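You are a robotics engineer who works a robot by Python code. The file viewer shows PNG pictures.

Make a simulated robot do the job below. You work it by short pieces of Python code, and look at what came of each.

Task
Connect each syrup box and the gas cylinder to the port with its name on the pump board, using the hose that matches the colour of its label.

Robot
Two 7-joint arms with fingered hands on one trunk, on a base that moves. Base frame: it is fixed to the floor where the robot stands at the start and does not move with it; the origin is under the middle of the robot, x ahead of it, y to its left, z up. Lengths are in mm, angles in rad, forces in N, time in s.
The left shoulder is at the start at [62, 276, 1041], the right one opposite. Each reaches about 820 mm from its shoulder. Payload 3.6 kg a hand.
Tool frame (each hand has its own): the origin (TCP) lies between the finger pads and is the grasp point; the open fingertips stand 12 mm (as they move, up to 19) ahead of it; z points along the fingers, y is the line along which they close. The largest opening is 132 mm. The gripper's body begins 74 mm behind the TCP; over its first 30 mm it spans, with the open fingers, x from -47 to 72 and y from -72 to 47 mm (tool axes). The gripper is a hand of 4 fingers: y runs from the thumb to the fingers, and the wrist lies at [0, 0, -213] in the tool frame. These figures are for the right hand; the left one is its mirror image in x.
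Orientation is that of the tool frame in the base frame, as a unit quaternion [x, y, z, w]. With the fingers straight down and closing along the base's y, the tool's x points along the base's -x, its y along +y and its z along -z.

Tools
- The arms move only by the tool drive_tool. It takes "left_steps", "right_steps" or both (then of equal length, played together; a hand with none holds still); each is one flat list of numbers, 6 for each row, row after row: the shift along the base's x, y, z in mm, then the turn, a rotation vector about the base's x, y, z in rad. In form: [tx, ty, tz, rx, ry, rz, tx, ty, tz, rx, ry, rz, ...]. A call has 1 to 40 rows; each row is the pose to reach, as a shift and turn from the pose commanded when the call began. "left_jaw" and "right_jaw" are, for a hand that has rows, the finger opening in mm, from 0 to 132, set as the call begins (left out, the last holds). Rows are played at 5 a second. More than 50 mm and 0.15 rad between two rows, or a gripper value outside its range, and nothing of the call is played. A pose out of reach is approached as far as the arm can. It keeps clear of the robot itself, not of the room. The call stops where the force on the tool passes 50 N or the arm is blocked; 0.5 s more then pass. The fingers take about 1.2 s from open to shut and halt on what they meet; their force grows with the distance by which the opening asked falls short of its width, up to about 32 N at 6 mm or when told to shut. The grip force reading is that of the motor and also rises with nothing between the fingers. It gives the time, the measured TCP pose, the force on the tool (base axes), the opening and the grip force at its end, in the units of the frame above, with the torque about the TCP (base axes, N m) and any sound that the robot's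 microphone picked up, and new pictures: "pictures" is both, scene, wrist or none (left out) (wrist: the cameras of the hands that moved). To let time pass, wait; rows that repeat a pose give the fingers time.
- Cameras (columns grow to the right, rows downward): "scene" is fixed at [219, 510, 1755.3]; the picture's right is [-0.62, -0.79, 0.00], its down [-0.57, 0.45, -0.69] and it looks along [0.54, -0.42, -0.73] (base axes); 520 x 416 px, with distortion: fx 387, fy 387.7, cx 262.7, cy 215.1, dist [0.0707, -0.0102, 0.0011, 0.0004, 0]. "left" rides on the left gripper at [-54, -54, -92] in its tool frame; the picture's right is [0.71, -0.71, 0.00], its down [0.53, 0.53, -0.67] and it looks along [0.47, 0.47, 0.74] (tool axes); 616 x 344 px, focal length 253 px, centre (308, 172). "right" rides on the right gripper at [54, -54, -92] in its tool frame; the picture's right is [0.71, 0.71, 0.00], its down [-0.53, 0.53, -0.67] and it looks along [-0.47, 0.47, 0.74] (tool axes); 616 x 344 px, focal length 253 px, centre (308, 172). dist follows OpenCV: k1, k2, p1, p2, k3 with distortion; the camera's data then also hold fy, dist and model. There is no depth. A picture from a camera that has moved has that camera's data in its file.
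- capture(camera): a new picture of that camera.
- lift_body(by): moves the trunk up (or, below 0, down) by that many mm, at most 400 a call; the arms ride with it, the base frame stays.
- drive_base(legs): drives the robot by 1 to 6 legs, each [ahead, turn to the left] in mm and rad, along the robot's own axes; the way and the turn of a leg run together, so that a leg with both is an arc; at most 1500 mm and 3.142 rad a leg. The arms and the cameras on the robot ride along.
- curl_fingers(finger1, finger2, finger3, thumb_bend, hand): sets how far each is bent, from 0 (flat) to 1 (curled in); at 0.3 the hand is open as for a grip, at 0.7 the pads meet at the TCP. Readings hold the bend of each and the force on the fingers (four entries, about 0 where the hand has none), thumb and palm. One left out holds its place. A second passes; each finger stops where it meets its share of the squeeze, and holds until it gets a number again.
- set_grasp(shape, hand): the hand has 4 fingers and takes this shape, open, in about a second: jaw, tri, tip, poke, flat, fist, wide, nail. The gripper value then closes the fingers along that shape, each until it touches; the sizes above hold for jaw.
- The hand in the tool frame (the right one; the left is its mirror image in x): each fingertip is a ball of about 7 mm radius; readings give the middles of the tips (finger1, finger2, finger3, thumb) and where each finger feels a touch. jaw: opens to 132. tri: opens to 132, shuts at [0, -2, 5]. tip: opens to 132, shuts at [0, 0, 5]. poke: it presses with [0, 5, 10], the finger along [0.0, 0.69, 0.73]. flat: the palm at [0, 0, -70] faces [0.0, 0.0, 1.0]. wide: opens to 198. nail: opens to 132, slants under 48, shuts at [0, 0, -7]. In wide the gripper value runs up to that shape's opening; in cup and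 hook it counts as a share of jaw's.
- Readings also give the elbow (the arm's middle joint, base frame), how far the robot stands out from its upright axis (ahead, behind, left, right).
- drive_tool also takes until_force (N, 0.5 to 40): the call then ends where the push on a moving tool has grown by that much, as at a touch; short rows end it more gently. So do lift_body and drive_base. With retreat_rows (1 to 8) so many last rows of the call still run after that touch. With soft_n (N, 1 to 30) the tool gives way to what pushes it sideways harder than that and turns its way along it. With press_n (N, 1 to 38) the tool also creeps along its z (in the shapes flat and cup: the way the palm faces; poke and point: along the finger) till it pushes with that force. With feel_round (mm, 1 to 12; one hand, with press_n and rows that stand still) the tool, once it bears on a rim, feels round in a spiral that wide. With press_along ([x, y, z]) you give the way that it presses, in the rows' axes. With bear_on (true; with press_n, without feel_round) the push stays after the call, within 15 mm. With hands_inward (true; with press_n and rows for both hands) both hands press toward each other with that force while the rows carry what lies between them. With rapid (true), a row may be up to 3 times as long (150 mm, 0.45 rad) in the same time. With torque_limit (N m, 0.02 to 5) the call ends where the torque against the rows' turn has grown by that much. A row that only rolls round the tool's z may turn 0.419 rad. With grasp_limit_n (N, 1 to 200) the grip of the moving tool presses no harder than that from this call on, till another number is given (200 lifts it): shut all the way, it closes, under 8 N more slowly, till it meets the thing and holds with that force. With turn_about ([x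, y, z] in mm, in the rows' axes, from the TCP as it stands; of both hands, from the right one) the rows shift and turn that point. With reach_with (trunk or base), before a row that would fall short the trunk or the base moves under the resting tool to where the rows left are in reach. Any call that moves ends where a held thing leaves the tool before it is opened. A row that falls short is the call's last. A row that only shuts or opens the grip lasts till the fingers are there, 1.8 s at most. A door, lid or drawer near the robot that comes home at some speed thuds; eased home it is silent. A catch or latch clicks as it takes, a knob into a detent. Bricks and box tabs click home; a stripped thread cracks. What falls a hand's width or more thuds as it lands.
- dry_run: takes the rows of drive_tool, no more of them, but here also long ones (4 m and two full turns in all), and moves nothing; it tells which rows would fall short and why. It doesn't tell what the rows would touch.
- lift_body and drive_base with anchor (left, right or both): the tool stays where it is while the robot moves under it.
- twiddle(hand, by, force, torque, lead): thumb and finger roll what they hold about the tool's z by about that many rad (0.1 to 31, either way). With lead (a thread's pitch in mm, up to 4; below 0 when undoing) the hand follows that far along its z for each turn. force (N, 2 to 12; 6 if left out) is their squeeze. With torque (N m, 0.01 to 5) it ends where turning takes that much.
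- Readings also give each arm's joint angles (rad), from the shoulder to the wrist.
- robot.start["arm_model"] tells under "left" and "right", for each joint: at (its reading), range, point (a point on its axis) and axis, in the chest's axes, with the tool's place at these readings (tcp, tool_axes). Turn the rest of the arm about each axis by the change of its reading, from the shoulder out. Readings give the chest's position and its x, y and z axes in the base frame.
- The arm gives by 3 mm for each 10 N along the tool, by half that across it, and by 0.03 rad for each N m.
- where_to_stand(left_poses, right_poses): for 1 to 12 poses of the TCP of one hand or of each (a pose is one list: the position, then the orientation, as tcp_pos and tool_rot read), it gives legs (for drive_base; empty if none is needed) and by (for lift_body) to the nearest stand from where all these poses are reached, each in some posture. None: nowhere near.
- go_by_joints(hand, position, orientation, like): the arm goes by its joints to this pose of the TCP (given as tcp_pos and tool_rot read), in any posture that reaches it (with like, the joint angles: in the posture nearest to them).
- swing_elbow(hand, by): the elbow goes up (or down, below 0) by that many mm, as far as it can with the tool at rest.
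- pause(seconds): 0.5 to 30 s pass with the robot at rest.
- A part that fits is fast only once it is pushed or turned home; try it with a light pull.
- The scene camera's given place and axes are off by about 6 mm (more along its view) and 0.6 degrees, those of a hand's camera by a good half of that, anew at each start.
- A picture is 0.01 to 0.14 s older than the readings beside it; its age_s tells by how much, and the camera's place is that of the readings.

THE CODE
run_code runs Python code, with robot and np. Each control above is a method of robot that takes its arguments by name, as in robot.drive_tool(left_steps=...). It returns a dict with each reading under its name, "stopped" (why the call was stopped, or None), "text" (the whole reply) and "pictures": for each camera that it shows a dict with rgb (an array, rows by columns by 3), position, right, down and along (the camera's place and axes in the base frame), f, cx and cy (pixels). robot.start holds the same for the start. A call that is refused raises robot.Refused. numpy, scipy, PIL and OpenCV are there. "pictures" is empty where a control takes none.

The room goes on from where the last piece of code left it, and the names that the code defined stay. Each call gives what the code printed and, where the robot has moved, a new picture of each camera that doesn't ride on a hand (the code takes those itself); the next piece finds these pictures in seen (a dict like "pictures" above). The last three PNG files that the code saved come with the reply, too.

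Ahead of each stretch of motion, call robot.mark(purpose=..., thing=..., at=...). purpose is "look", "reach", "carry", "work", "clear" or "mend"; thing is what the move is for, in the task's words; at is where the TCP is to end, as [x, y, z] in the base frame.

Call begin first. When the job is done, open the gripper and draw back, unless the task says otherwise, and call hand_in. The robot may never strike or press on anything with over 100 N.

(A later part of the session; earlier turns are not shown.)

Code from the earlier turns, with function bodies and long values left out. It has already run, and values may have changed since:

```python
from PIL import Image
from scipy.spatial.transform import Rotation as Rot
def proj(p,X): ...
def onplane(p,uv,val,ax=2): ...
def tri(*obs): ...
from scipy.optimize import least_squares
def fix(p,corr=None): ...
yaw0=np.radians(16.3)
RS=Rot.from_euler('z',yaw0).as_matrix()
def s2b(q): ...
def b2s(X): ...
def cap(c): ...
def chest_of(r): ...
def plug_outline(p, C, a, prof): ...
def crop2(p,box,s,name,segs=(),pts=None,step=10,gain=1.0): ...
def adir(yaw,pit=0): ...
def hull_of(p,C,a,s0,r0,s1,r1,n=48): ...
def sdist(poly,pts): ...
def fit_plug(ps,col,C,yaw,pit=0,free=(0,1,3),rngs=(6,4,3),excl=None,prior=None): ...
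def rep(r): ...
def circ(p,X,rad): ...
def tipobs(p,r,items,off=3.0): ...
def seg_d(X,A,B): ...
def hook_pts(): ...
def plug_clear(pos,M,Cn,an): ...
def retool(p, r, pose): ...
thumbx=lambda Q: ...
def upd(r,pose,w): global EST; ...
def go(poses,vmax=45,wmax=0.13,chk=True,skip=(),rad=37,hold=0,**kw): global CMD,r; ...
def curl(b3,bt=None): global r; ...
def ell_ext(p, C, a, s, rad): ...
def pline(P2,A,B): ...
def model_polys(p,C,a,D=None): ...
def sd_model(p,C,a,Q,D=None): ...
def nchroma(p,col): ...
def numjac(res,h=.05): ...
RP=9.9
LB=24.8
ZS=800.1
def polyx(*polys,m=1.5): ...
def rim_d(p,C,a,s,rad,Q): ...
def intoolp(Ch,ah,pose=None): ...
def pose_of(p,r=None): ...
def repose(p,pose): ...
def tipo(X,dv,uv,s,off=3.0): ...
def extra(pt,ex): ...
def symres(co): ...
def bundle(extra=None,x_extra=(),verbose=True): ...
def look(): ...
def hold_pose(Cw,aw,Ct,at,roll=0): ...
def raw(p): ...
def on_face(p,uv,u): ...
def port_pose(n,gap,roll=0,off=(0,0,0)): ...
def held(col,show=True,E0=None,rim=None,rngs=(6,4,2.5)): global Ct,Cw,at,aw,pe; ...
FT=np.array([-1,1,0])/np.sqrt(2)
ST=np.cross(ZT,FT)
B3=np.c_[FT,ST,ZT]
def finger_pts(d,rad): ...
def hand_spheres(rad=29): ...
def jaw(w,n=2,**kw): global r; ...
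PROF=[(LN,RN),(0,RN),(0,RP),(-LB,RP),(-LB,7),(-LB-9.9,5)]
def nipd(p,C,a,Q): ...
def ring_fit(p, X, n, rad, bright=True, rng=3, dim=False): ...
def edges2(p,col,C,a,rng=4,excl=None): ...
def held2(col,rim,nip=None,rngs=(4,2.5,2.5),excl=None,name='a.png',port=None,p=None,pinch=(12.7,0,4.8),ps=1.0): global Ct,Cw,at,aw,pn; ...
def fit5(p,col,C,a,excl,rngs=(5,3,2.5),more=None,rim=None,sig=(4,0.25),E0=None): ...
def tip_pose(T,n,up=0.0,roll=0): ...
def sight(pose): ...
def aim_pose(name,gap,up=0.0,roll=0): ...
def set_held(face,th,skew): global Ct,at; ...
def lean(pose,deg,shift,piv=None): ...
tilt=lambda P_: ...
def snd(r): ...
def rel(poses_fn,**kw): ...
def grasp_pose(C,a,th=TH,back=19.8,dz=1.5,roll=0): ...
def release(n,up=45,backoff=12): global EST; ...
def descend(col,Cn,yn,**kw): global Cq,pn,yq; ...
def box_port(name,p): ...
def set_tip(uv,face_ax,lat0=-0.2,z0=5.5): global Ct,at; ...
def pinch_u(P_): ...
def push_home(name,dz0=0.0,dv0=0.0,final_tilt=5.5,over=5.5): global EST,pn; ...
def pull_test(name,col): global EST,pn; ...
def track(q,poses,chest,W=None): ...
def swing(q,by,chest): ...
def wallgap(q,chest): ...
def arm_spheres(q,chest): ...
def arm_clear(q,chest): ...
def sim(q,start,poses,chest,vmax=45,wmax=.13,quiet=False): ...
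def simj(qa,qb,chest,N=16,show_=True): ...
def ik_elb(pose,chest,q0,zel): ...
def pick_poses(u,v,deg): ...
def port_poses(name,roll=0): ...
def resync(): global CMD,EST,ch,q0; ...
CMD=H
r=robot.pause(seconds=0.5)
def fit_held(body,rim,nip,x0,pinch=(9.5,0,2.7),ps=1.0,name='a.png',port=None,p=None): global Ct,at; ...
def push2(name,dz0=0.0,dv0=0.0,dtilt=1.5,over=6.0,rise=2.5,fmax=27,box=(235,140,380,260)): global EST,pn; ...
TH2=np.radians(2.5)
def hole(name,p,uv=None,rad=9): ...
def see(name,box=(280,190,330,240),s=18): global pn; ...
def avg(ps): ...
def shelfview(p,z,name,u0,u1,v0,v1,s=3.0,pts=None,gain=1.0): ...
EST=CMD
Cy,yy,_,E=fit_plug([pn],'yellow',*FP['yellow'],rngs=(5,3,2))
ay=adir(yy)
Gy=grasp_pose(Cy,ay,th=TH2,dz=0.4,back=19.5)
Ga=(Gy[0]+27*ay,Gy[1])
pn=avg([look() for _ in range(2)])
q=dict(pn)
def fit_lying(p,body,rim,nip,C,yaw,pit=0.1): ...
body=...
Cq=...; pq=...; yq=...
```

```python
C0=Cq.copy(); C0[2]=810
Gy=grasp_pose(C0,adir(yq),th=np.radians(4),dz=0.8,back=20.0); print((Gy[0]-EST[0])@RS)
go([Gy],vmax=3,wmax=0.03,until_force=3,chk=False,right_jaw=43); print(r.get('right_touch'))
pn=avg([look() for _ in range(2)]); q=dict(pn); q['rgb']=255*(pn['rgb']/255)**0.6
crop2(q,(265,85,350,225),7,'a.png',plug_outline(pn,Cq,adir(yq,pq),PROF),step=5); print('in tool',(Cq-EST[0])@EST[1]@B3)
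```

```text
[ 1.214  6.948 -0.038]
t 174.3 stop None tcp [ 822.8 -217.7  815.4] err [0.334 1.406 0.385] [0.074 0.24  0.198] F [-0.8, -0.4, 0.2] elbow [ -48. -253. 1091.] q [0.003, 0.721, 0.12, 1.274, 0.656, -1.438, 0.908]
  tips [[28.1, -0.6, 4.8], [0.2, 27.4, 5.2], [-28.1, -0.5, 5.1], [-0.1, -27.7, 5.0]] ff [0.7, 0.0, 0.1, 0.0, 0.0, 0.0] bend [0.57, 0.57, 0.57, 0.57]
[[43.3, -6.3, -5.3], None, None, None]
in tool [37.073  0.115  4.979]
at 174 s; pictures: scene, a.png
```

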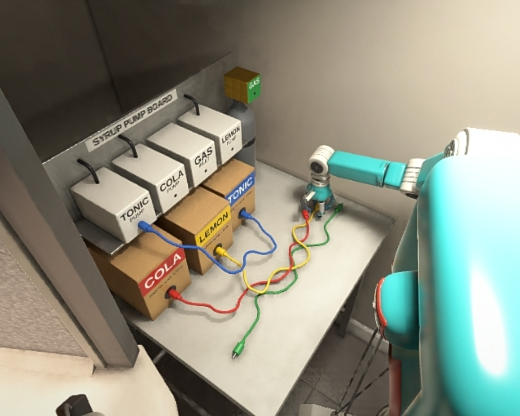

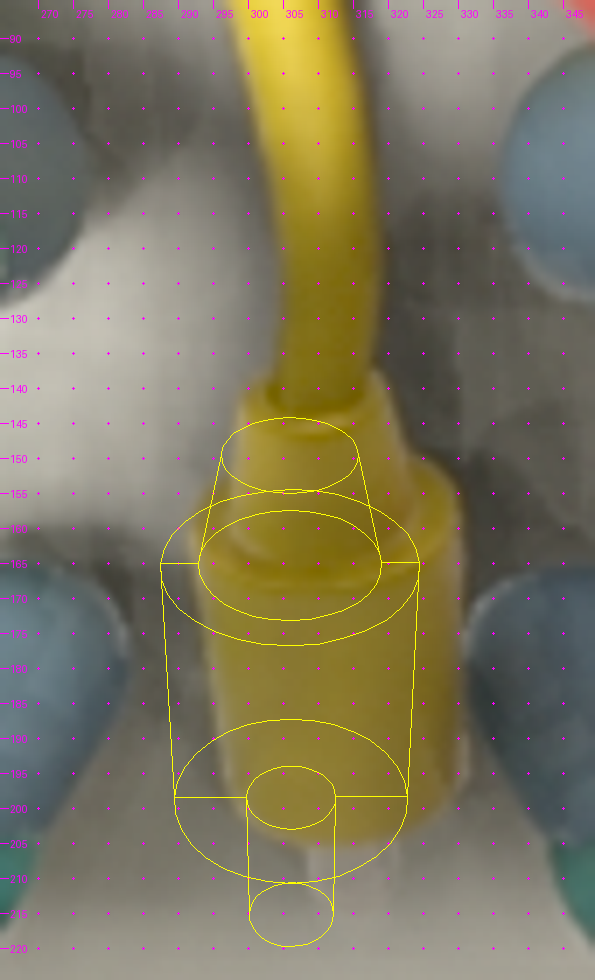

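```python
robot.mark(purpose="work",thing="draw the yellow plug clear of the red one",at=[float(v) for v in EST[0]-26*RS[:,0]])
go([(EST[0]-8*RS[:,0]-2*RS[:,1],EST[1]),(EST[0]-27*RS[:,0]-2*RS[:,1],EST[1])],vmax=7,until_force=3,chk=False); print(r.get('right_touch'))
pn=avg([look() for _ in range(2)]); q=dict(pn); q['rgb']=255*(pn['rgb']/255)**0.6
crop2(q,(265,120,365,230),9,'a.png',step=5); Image.fromarray(pn['rgb']).resize((1232,688),Image.BICUBIC).save('b.png')
```

```text
t 176.1 stop None tcp [ 797.7 -227.6  814.9] err [ 0.538  0.792 -0.173] [0.063 0.204 0.169] F [0.7, 0.0, 0.7] elbow [ -73. -261. 1089.] q [-0.093, 0.714, 0.143, 1.382, 0.66, -1.447, 0.932]
  tips [[27.7, 0.1, 4.8], [0.2, 27.4, 5.2], [-28.1, -0.5, 5.1], [-0.1, -27.7, 5.0]] ff [1.2, 0.2, 0.2, 0.0, 0.1, 0.0] bend [0.57, 0.57, 0.57, 0.57]
[[44.6, -4.6, -4.8], None, None, None]
at 176 s; pictures: scene, a.png, b.png
```

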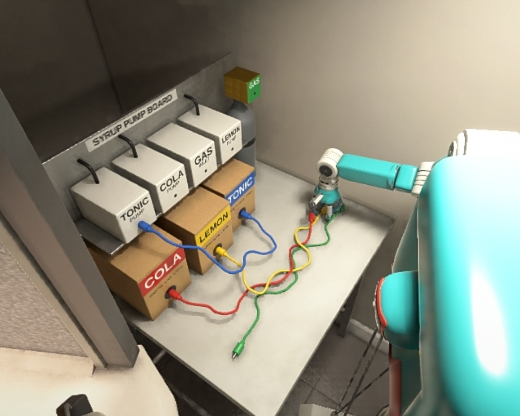

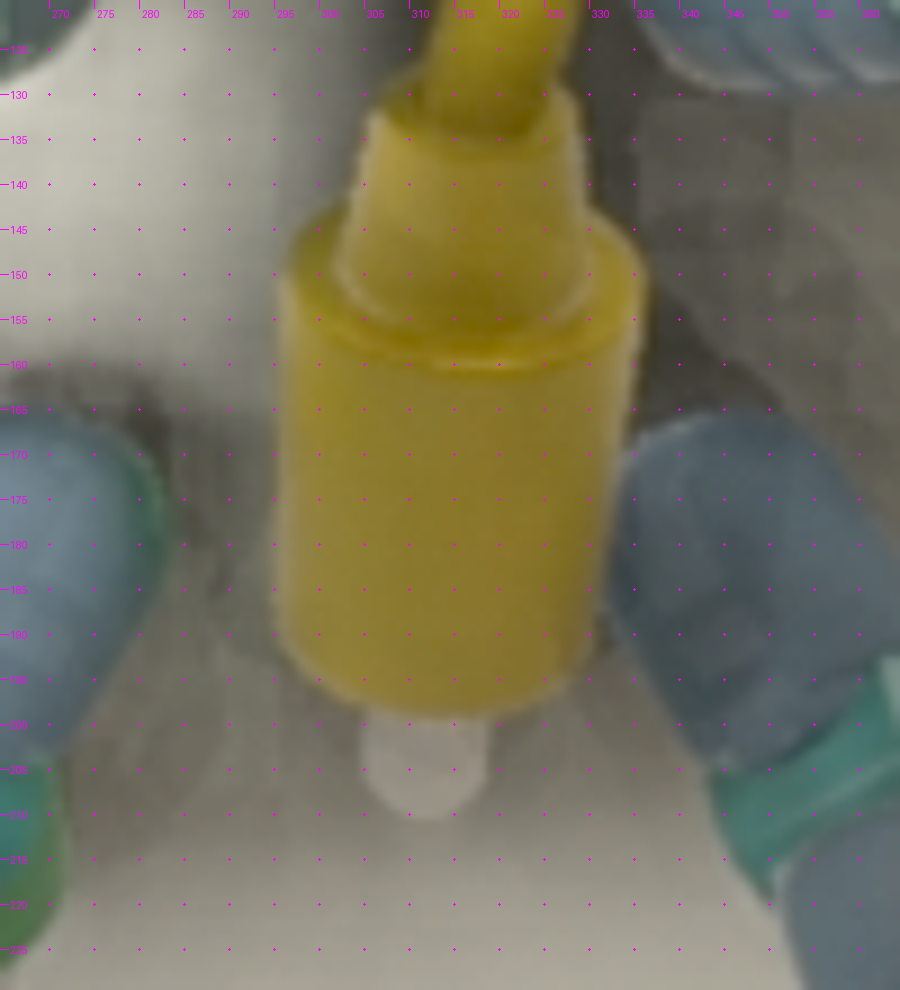

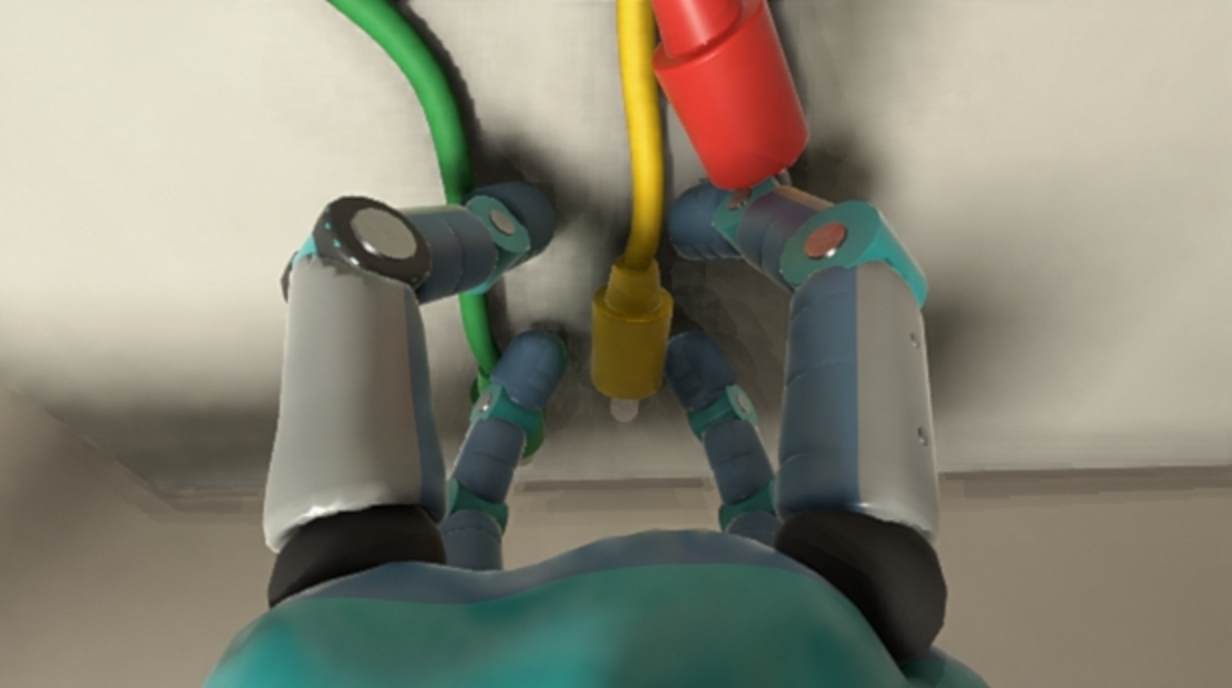

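```python
body=[(313,199),(304,197.5),(321,198),(297.5,193.5),(327.5,194.5),(295,185),(331.5,185),(295.7,165),(334.5,165),(296,150),(336.3,150),(332,143.5),(300,144.5)]
Cq,yq,pq=fit_lying(pn,body,[(316,161),(305,158.5),(326,159.7)],[(311.8,210.5),(304.8,202.5),(318.6,202.5),(306.3,208),(317,208.3)],EST[0]+EST[1]@B3@np.array([27,-4,4]),yq-0.1)
ft=(Cq-EST[0])@EST[1]@B3; print('in tool',ft,(Cq-13*adir(yq,pq)-EST[0])@EST[1]@B3)
robot.mark(purpose="mend",thing="take the yellow plug out from beside the red one",at=[float(v) for v in s2b([320,-240,816])])
lat=EST[1]@ST
go([(EST[0]-3.0*lat,EST[1])],vmax=3,chk=False,right_jaw=36)
jaw(0,3,grasp_limit_n=24)
pn=look(); Image.fromarray(pn['rgb']).resize((1232,688),Image.BICUBIC).save('b.png')
```

```text
face [ 208.802 -294.325  813.121] yaw -96.0 pitch 8.2 res [-0.3  0.2 -0.5  0.6 -0.5  0.2  0.   0.1  0.1  0.3  0.1  0.6 -1.3  0.1  0.2  0.4  0.2  0.1  0.2 -0.2  0.  -0.2  0.2]
in tool [26.011 -3.843  3.729] [13.064 -4.532  4.687]
t 177.6 stop None tcp [ 800.1 -227.7  815. ] err [-0.062 -0.117 -0.044] [0.053 0.173 0.143] F [-0.8, 0.3, 0.8] elbow [ -75. -262. 1089.] q [-0.086, 0.716, 0.143, 1.377, 0.661, -1.449, 0.93]
  tips [[28.3, -0.6, 5.4], [-0.2, 25.2, 5.4], [-25.3, -0.2, 5.0], [-0.7, -24.5, 4.6]] ff [1.0, 0.0, 0.0, 0.1, 0.0, 0.0] bend [0.57, 0.59, 0.59, 0.59]
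t 179.4 stop None tcp [ 800.1 -227.7  814.5] err [-0.062 -0.117 -0.544] [0.053 0.173 0.143] F [0.2, 0.1, -0.5] elbow [ -74. -260. 1087.] q [-0.086, 0.716, 0.141, 1.375, 0.66, -1.449, 0.93]
  tips [[14.1, 0.0, 4.4], [0.1, 19.6, 4.1], [-16.3, -0.2, 2.2], [-0.5, -10.7, 4.8]] ff [18.2, 23.2, 21.7, 0.0, 21.7, 0.0] bend [0.66, 0.63, 0.64, 0.67]
  width 18.2 grasp 23.8 touch [[11.9, -2.4, 4.7], [-1.9, 17.1, 4.4], [-15.1, 2.1, 3.8], [2.2, -8.1, 5.5]]
at 179 s; pictures: scene, b.png
```

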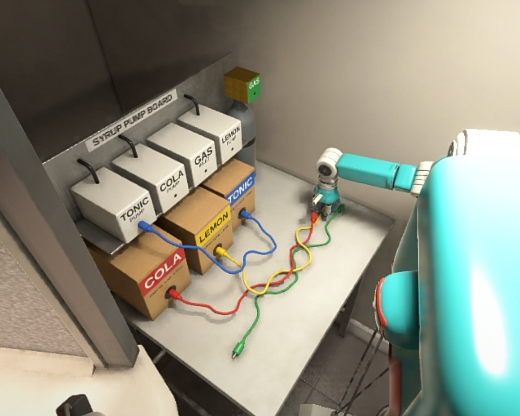

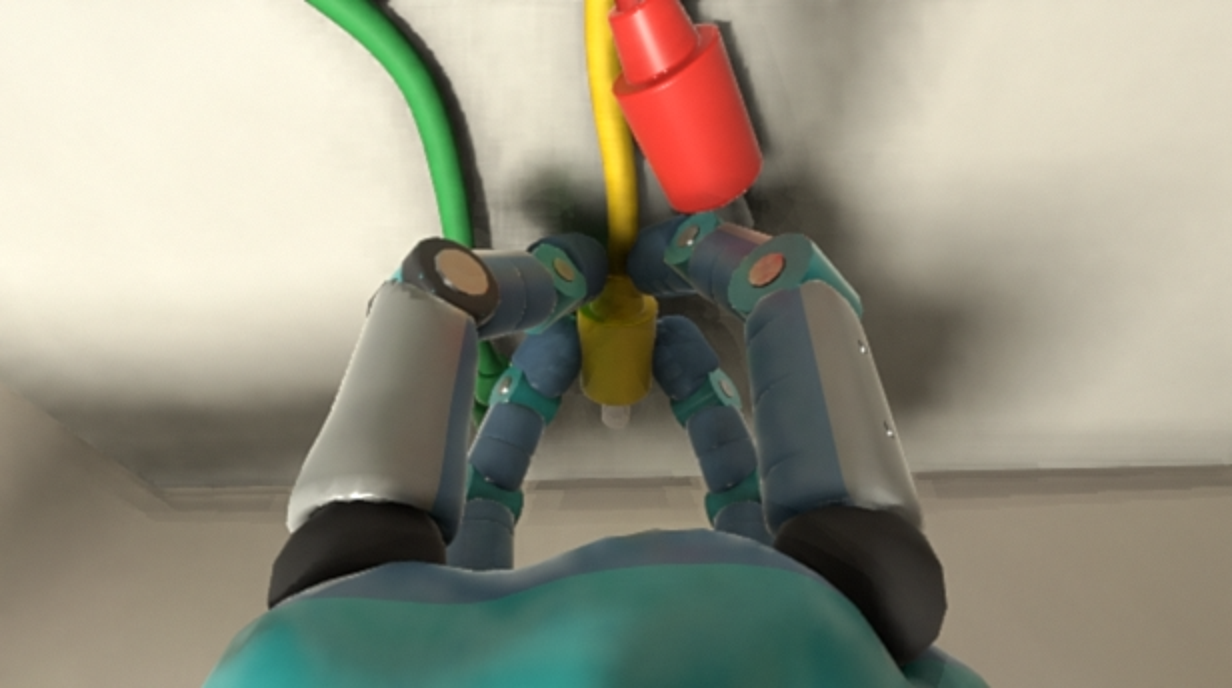

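```python
ch=chest_of(r); q0=np.array(r['right_joint angles']); E0=EST
Rz=lambda d:Rot.from_euler('z',np.radians(d)).as_matrix()
M2=Rz(33)@E0[1]
W=[(E0[0]+[0,0,45]+5*RS[:,0],E0[1]),(s2b([270,-262,900]),Rz(15)@E0[1]),(s2b([322,-236,865]),M2)]
sim(q0,EST,W+[(s2b([322,-236,815]),M2)],ch)
go(W,vmax=25,wmax=0.1,rad=25,until_force=8); print(r['right_grasp_force'])
pn=look(); Image.fromarray(pn['rgb']).resize((1232,688),Image.BICUBIC).save('b.png')
scf=fix(avg([cap('scene') for _ in range(2)])); Image.fromarray(scf['rgb']).crop((190,140,370,320)).resize((1080,1080),Image.BICUBIC).save('c.png')
```

```text
rows 9 {'wall': (36, 2, 2)} jmargin [1.06 1.14 2.4  0.85 2.1  0.43 2.05] err 0.0 q end [ 0.33  0.75 -0.09  0.89  0.72 -1.3   0.31] elbow [  40. -212. 1117.]
rows 10 {'shelf': (14.7, 'sph', 10, 'row', 0)}
t 186.7 stop None tcp [ 898.6 -165.4  864.2] err [-0.695 -0.261 -0.8  ] [ 0.152  0.087 -0.283] F [-0.3, -0.4, -1.0] elbow [  28. -234. 1126.] q [0.271, 0.813, -0.038, 1.103, 0.744, -1.45, 0.389]
  tips [[14.1, 0.0, 4.4], [0.1, 19.6, 4.1], [-16.3, -0.2, 2.2], [-0.5, -10.7, 4.8]] ff [20.0, 24.0, 22.8, 0.0, 22.7, 0.1] bend [0.66, 0.63, 0.64, 0.67]
24.2
at 187 s; pictures: scene, b.png, c.png
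```

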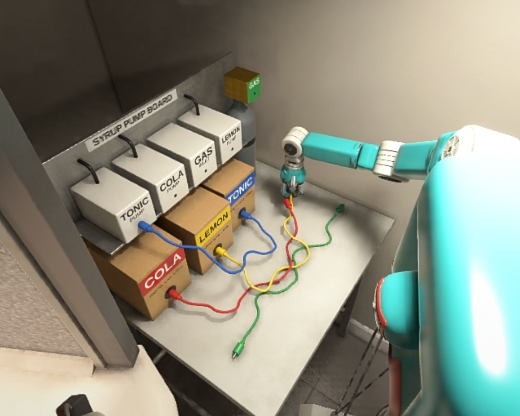

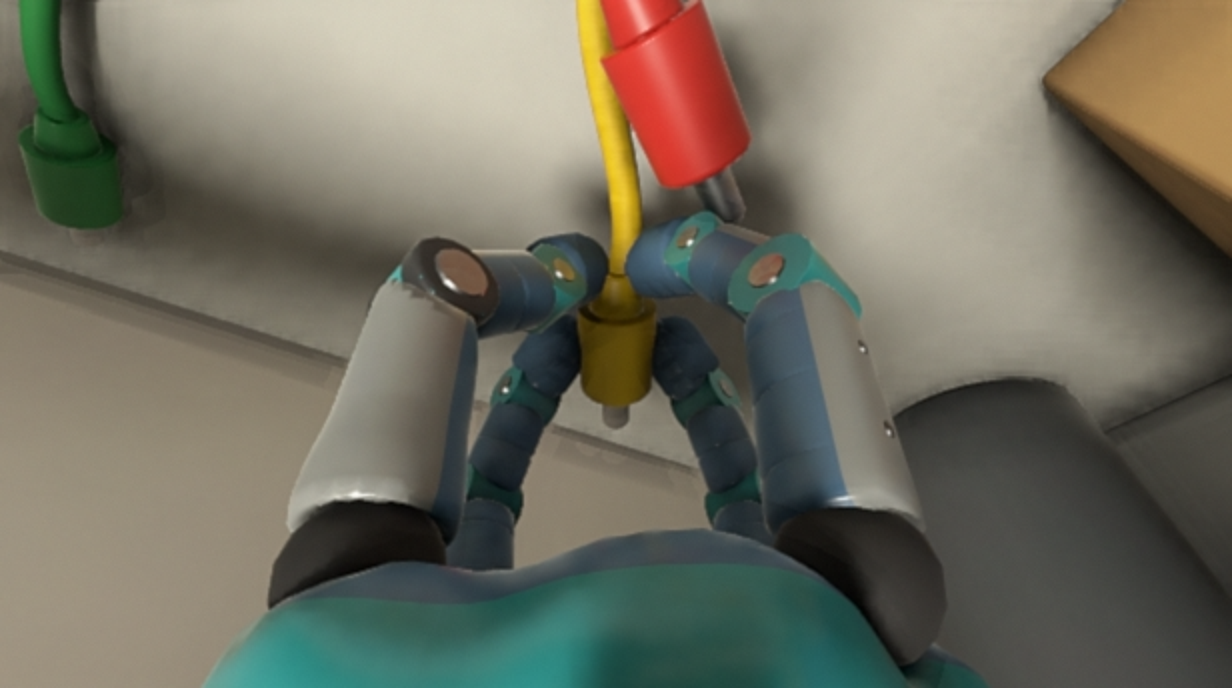

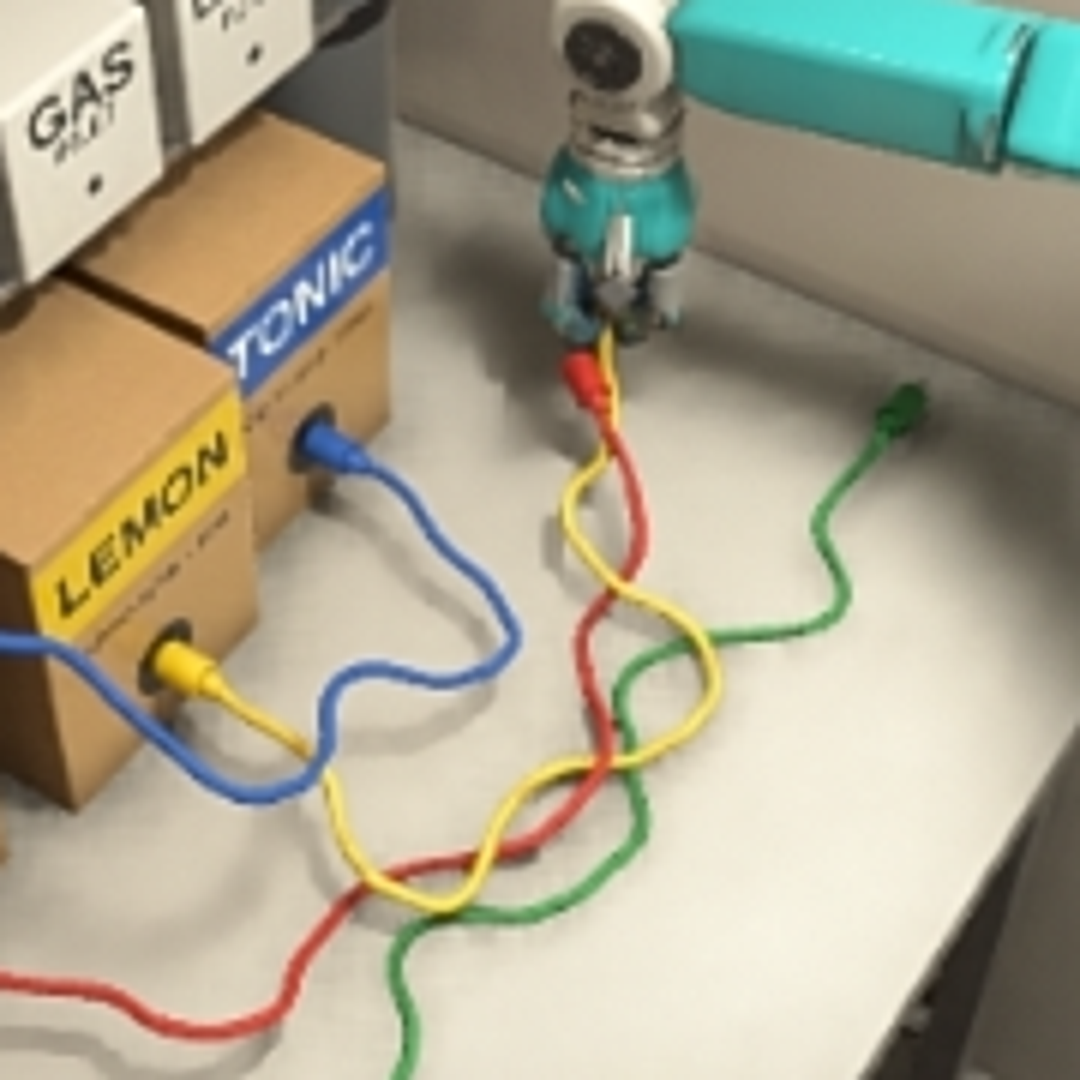

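```python
Xr,er=tri((pn,(343,64)),(scf,(190+583/6-.4,140+372/6-.4))); print('red body',b2s(Xr),er,(Xr-EST[0])@EST[1]@B3)
for z in (830,845,860): print(z,b2s(onplane(scf,(190+610/6-.4,140+440/6-.4),z)).round(),b2s(onplane(scf,(190+618/6-.4,140+585/6-.4),z-25)).round())
print(b2s(EST[0]),np.degrees(np.arctan2(*((EST[1]@FT)@RS)[[1,0]])))
shelfview(scf,808,'a.png',50,420,-380,200,2.2)
```

```text
red body [ 313.772 -194.762  854.757] [1.1, 1.1] [-40.264 -13.765   7.129]
830 [ 284. -180.  830.] [ 236. -113.  805.]
845 [ 278. -167.  845.] [ 230. -101.  820.]
860 [ 271. -155.  860.] [224. -90. 835.]
[ 321.63  -236.028  864.6  ] -60.101331886835446
at 187 s; pictures: a.png
```

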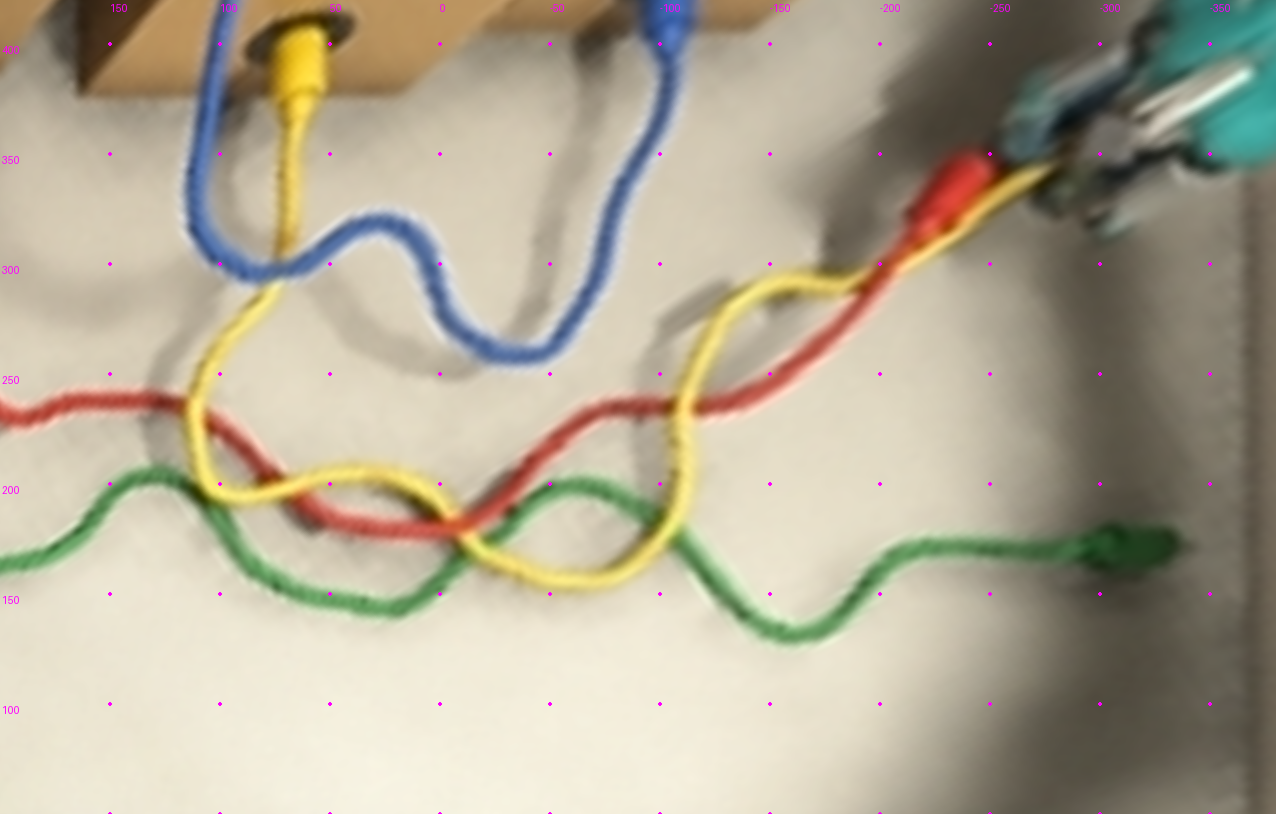

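```python
ch=chest_of(r); q0=np.array(r['right_joint angles'])
W=[(s2b([328,-238,822]),M2),(s2b([318,-246,817.5]),Rz(28)@E0[1]),(s2b([290,-256,817]),Rz(14)@E0[1]),(s2b([268,-258,815.6]),Rz(1)@E0[1])]
sim(q0,EST,W,ch)
robot.mark(purpose="mend",thing="lay the yellow plug down clear of the red one",at=[float(v) for v in W[-1][0]])
go(W,vmax=14,wmax=0.09,rad=25,chk=False); print(r['right_grasp_force'])
pn=look(); Image.fromarray(pn['rgb']).resize((1232,688),Image.BICUBIC).save('b.png')
scf=fix(avg([cap('scene') for _ in range(2)])); shelfview(scf,808,'a.png',100,400,-380,50,3)
```

```text
rows 8 {} jmargin [1.28 1.13 2.5  0.89 2.13 0.6  2.13] err 0.0 q end [ 0.13  0.73  0.07  1.13  0.65 -1.41  0.87] elbow [ -12. -236. 1098.]
t 189.5 stop None tcp [ 855.2 -201.4  816.3] err [1.56  0.011 0.7  ] [-0.306 -0.139  0.309] F [0.4, -0.5, 0.2] elbow [ -15. -236. 1096.] q [0.124, 0.726, 0.075, 1.141, 0.644, -1.417, 0.873]
  tips [[13.4, 0.2, 4.1], [0.1, 19.6, 4.1], [-16.3, -0.2, 2.2], [-0.5, -10.7, 4.8]] ff [19.9, 24.5, 23.0, 0.0, 23.0, 0.1] bend [0.67, 0.63, 0.64, 0.67]
23.9
at 190 s; pictures: scene, b.png, a.png
```

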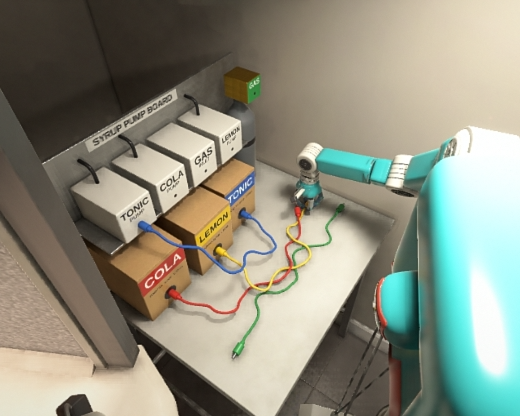

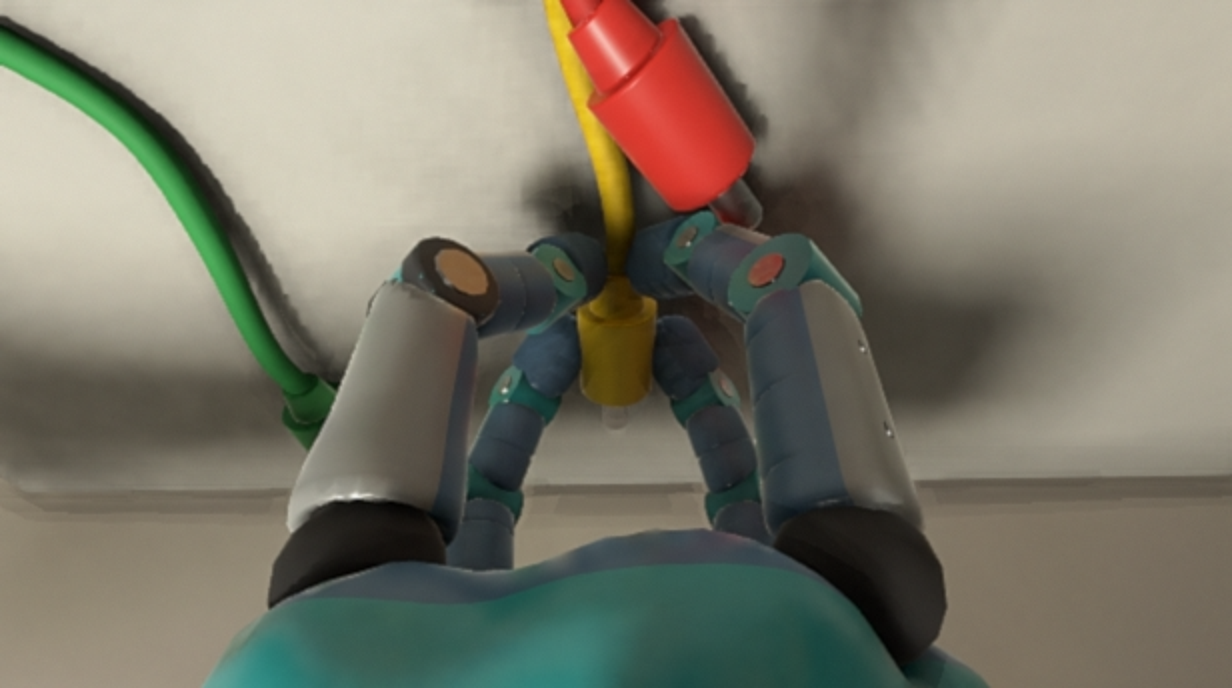

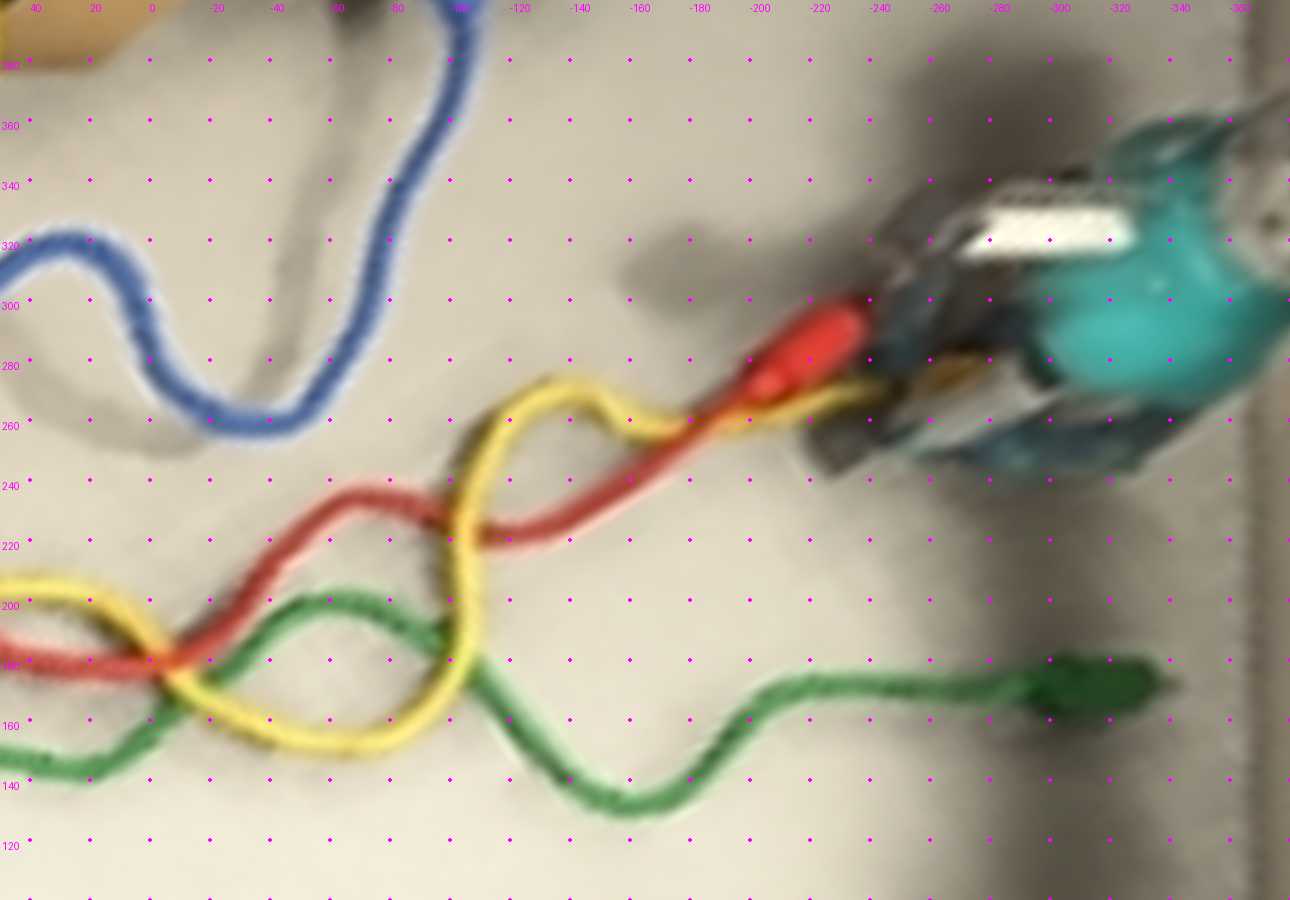

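```python
EST=CMD
robot.mark(purpose="clear",thing="yellow plug",at=[float(v) for v in EST[0]+[0,0,30]])
jaw(33,2)
Cr0=s2b([289,-228,812]); yr0=yaw0+np.radians(-57)
Gr=grasp_pose(Cr0,adir(yr0),th=TH2,back=7,dz=2)
robot.mark(purpose="reach",thing="red plug hooked over the yellow hose",at=[float(v) for v in Gr[0]])
go([(EST[0]+[0,0,26],EST[1]),(Gr[0]+[0,0,40],Gr[1])],vmax=18,wmax=0.12,chk=False,right_jaw=40)
pn=avg([look() for _ in range(2)]); Image.fromarray(pn['rgb']).resize((1232,688),Image.BICUBIC).save('b.png')
q=dict(pn); q['rgb']=255*(pn['rgb']/255)**0.7; crop2(q,(255,60,365,180),9,'c.png',step=5)
scf=fix(avg([cap('scene') for _ in range(2)])); shelfview(scf,808,'a.png',160,360,-340,-100,5)
```

```text
t 191.0 stop None tcp [ 855.6 -201.4  816. ] err [1.96  0.011 0.4  ] [-0.25  -0.238  0.313] F [0.0, 0.1, 0.6] elbow [ -15. -236. 1096.] q [0.126, 0.726, 0.075, 1.14, 0.644, -1.415, 0.871]
  tips [[22.9, 0.7, 5.4], [0.3, 24.7, 4.9], [-23.1, 0.5, 6.2], [0.6, -22.7, 4.8]] ff [0.3, 0.2, 0.0, 0.1, 0.1, 0.0] bend [0.6, 0.6, 0.6, 0.6]
  width 31.8 grasp 0.0 touch [[36.3, -0.2, 3.0], None, None, None]
t 193.3 stop None tcp [ 846.9 -150.7  859. ] err [-0.266  0.36   0.338] [-0.075 -0.274  0.161] F [1.0, -0.5, -0.2] elbow [ -11. -256. 1110.] q [0.113, 0.817, -0.054, 1.365, 0.775, -1.484, 0.478]
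  tips [[26.5, -0.1, 6.2], [-0.3, 26.3, 5.9], [-26.9, 0.3, 5.6], [0.2, -27.8, 6.4]] ff [0.0, 0.0, 0.0, 0.1, 0.1, 0.0] bend [0.58, 0.58, 0.58, 0.58]
at 193 s; pictures: scene, b.png, c.png, a.png
```

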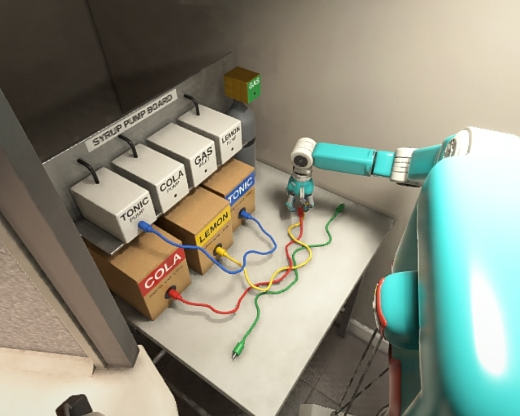

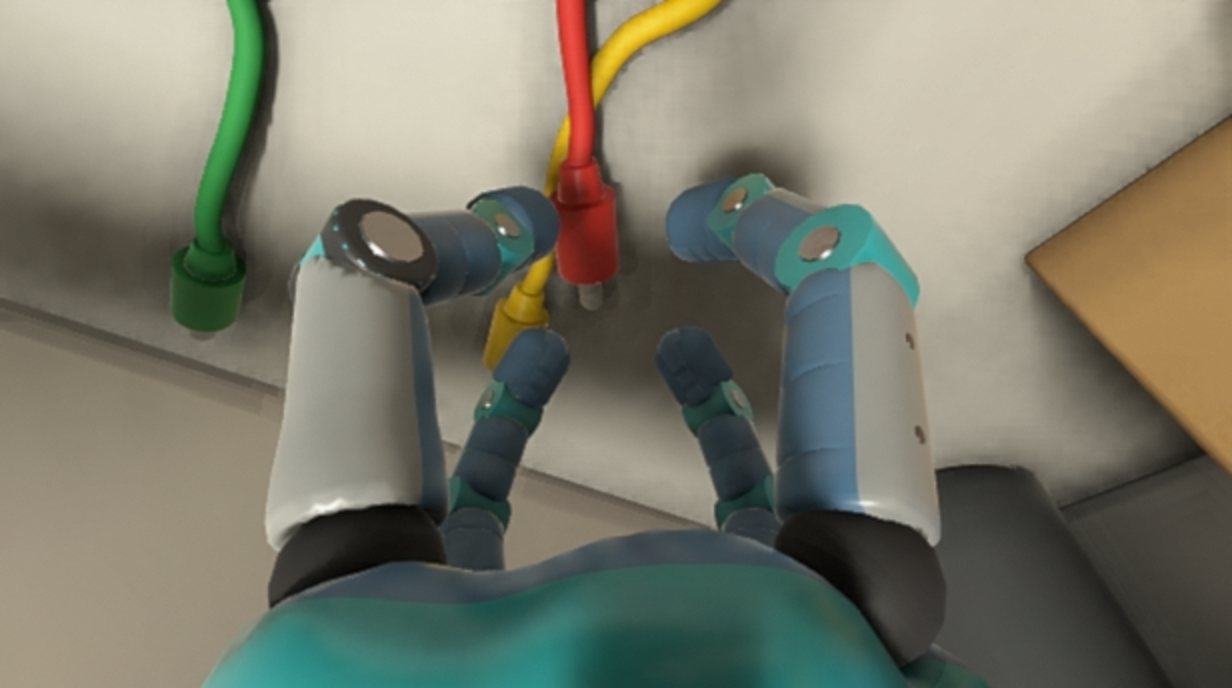

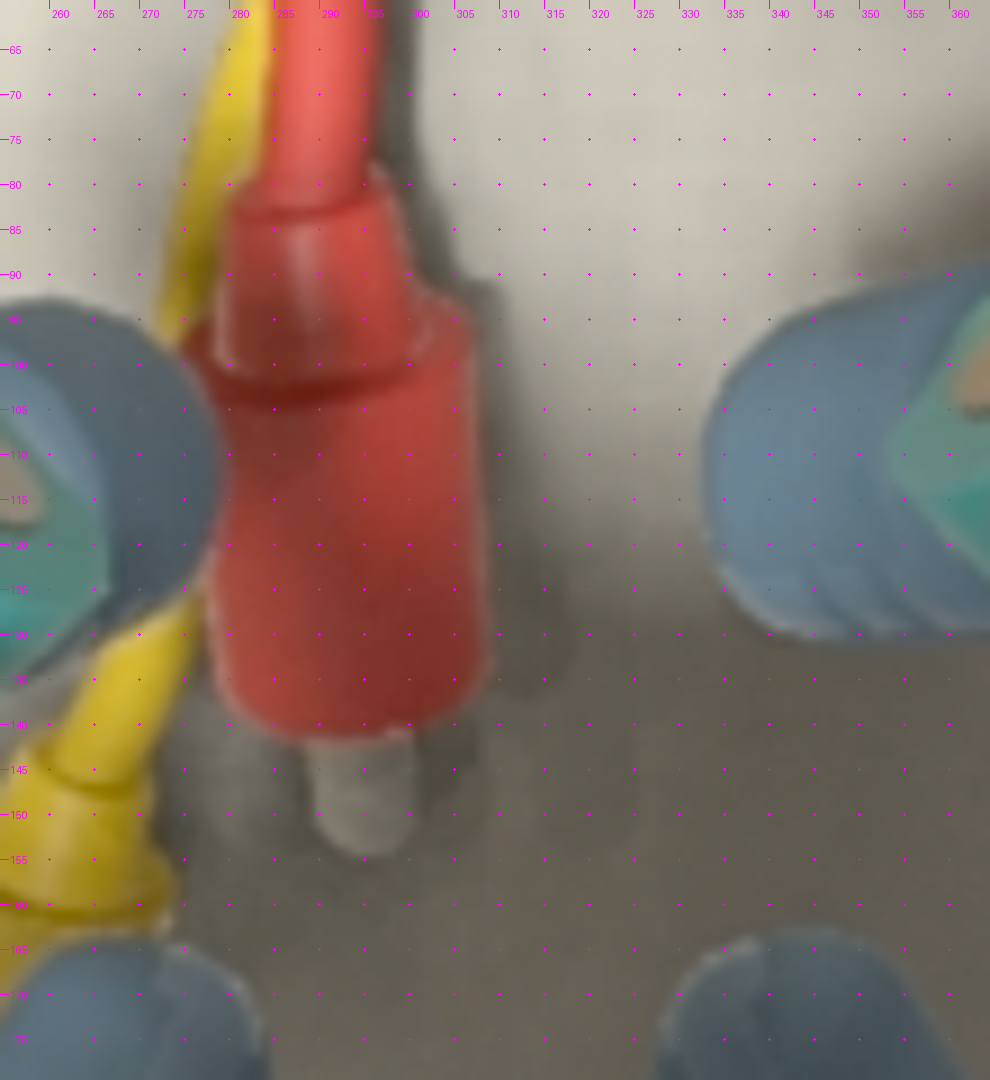

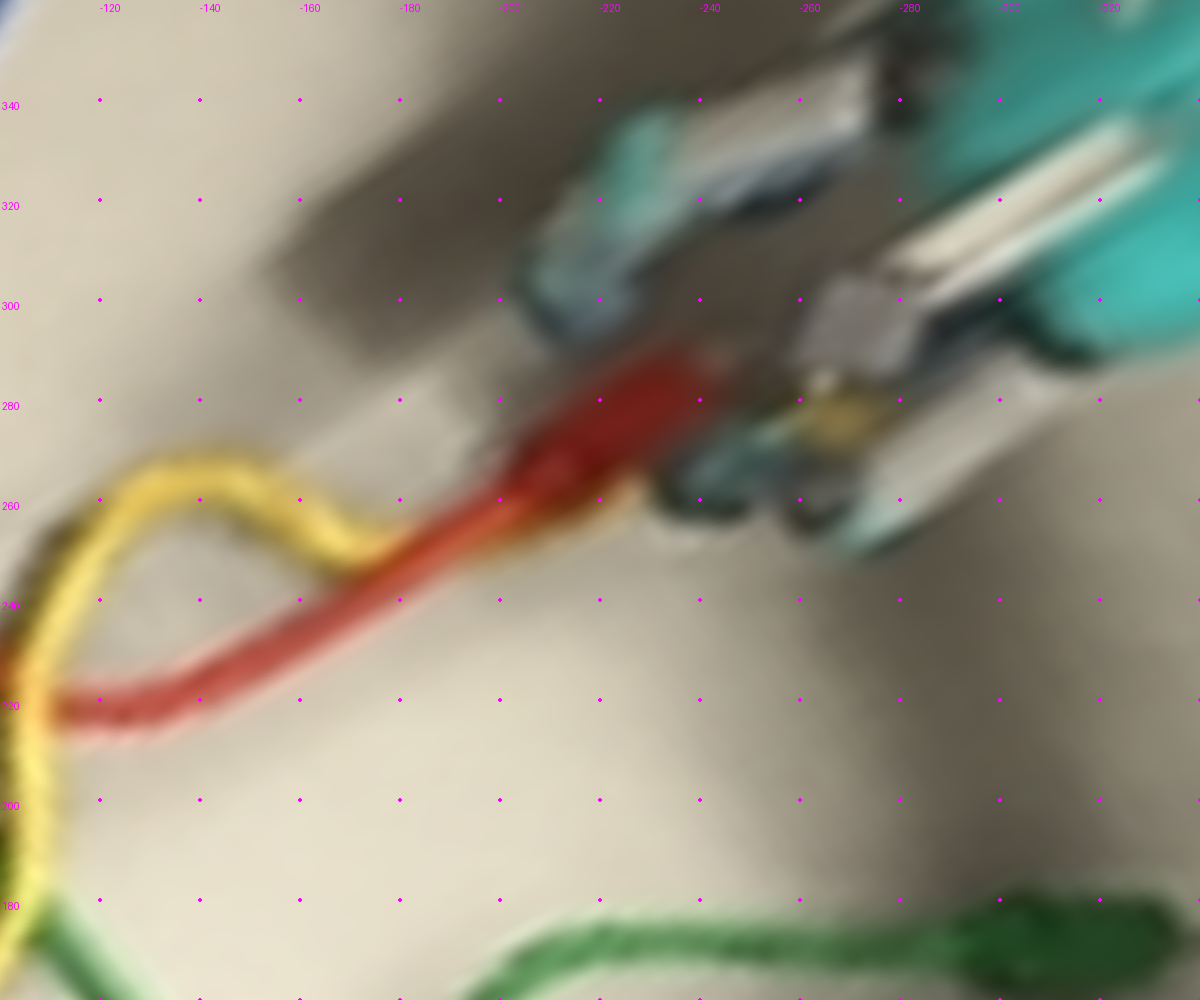

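```python
body=[(293,141.8),(285,141),(302,140),(280,138),(307,136),(277.8,130),(309,130),(308,115),(307.2,99),(303,92.5)]
def fit_two(p,body,rim,nip,C,yaw,pit,extra):
    def res(x):
        a_=adir(x[3],x[4]); C_=x[:3]
        return np.concatenate([sdist(hull_of(p,C_,a_,0,RP,-LB,RP,96),np.array(body,float))-x[5],rim_d(p,C_,a_,-LB,RP,np.array(rim,float)),nipd(p,C_,a_,nip)-x[5],[x[5]*.5],extra(C_,a_)])
    sc_=np.array([1,1,1,.03,.03,.5]); x0=np.r_[C,yaw,pit,0]; f=lambda y:res(x0+y*sc_)
    s=least_squares(f,np.zeros(6),jac=numjac(f)); x=x0+s.x*sc_
    print('face',b2s(x[:3]),'yaw %.1f pitch %.1f'%(np.degrees(x[3]-yaw0),np.degrees(x[4])),'res',s.fun.round(1)); return x[:3],x[3],x[4]
rim=[(286,105.2),(293,104.3),(300,102.2),(279,104.3)]; nip=[(295,154.8),(289,148),(301,147),(291,153.3),(299.5,152.8)]
Cr,yr,pr=fit_two(pn,body,rim,nip,s2b([282,-230,813]),yr0,0.1,lambda C_,a_:[])
Cr,yr,pr=fit_lying(pn,body,rim,nip,Cr,yr,pr)
ah=adir(yr); nr=np.cross(ah,[0,0,1.])
for uv,z in [((266,142),809),((271,131),808),((274,95),805),((277.5,78),804),((283,60),804),((303,31),804)]:
    X=onplane(pn,uv,z); print(uv,'behind %.1f lateral %.1f'%((Cr-X)@ah,(X-Cr)@nr))
crop2(q,(255,60,365,180),9,'c.png',plug_outline(pn,Cr,adir(yr,pr),PROF),step=5)
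print(proj(scf,[Cr,Cr-25*adir(yr,pr)])); crop2(scf,(285,195,320,230),25,'a.png',plug_outline(scf,Cr,adir(yr,pr),PROF),gain=1.6,step=5)
```

```text
face [ 279.777 -229.34   813.286] yaw -53.7 pitch 4.0 res [ 0.1  0.2  0.3 -0.1 -0.3 -0.2  0.2  0.1  0.3 -0.3  0.2  0.3  0.4  0.3  0.3  0.2 -0.1 -0.2 -0.4  0.3]
face [ 280.201 -230.141  811.987] yaw -53.7 pitch 4.4 res [ 0.2  0.2  0.3 -0.  -0.3 -0.2  0.2  0.1  0.3 -0.1  0.2  0.3  0.4  0.3  0.3  0.1 -0.2 -0.2 -0.4  0.1  0.3]
(266, 142) behind -8.9 lateral 20.6
(271, 131) behind -0.5 lateral 15.8
(274, 95) behind 24.5 lateral 10.3
(277.5, 78) behind 34.8 lateral 6.7
(283, 60) behind 45.1 lateral 2.1
(303, 31) behind 59.4 lateral -10.3
[[299.804 208.381]
 [300.463 214.08 ]]
at 193 s; pictures: c.png, a.png
```

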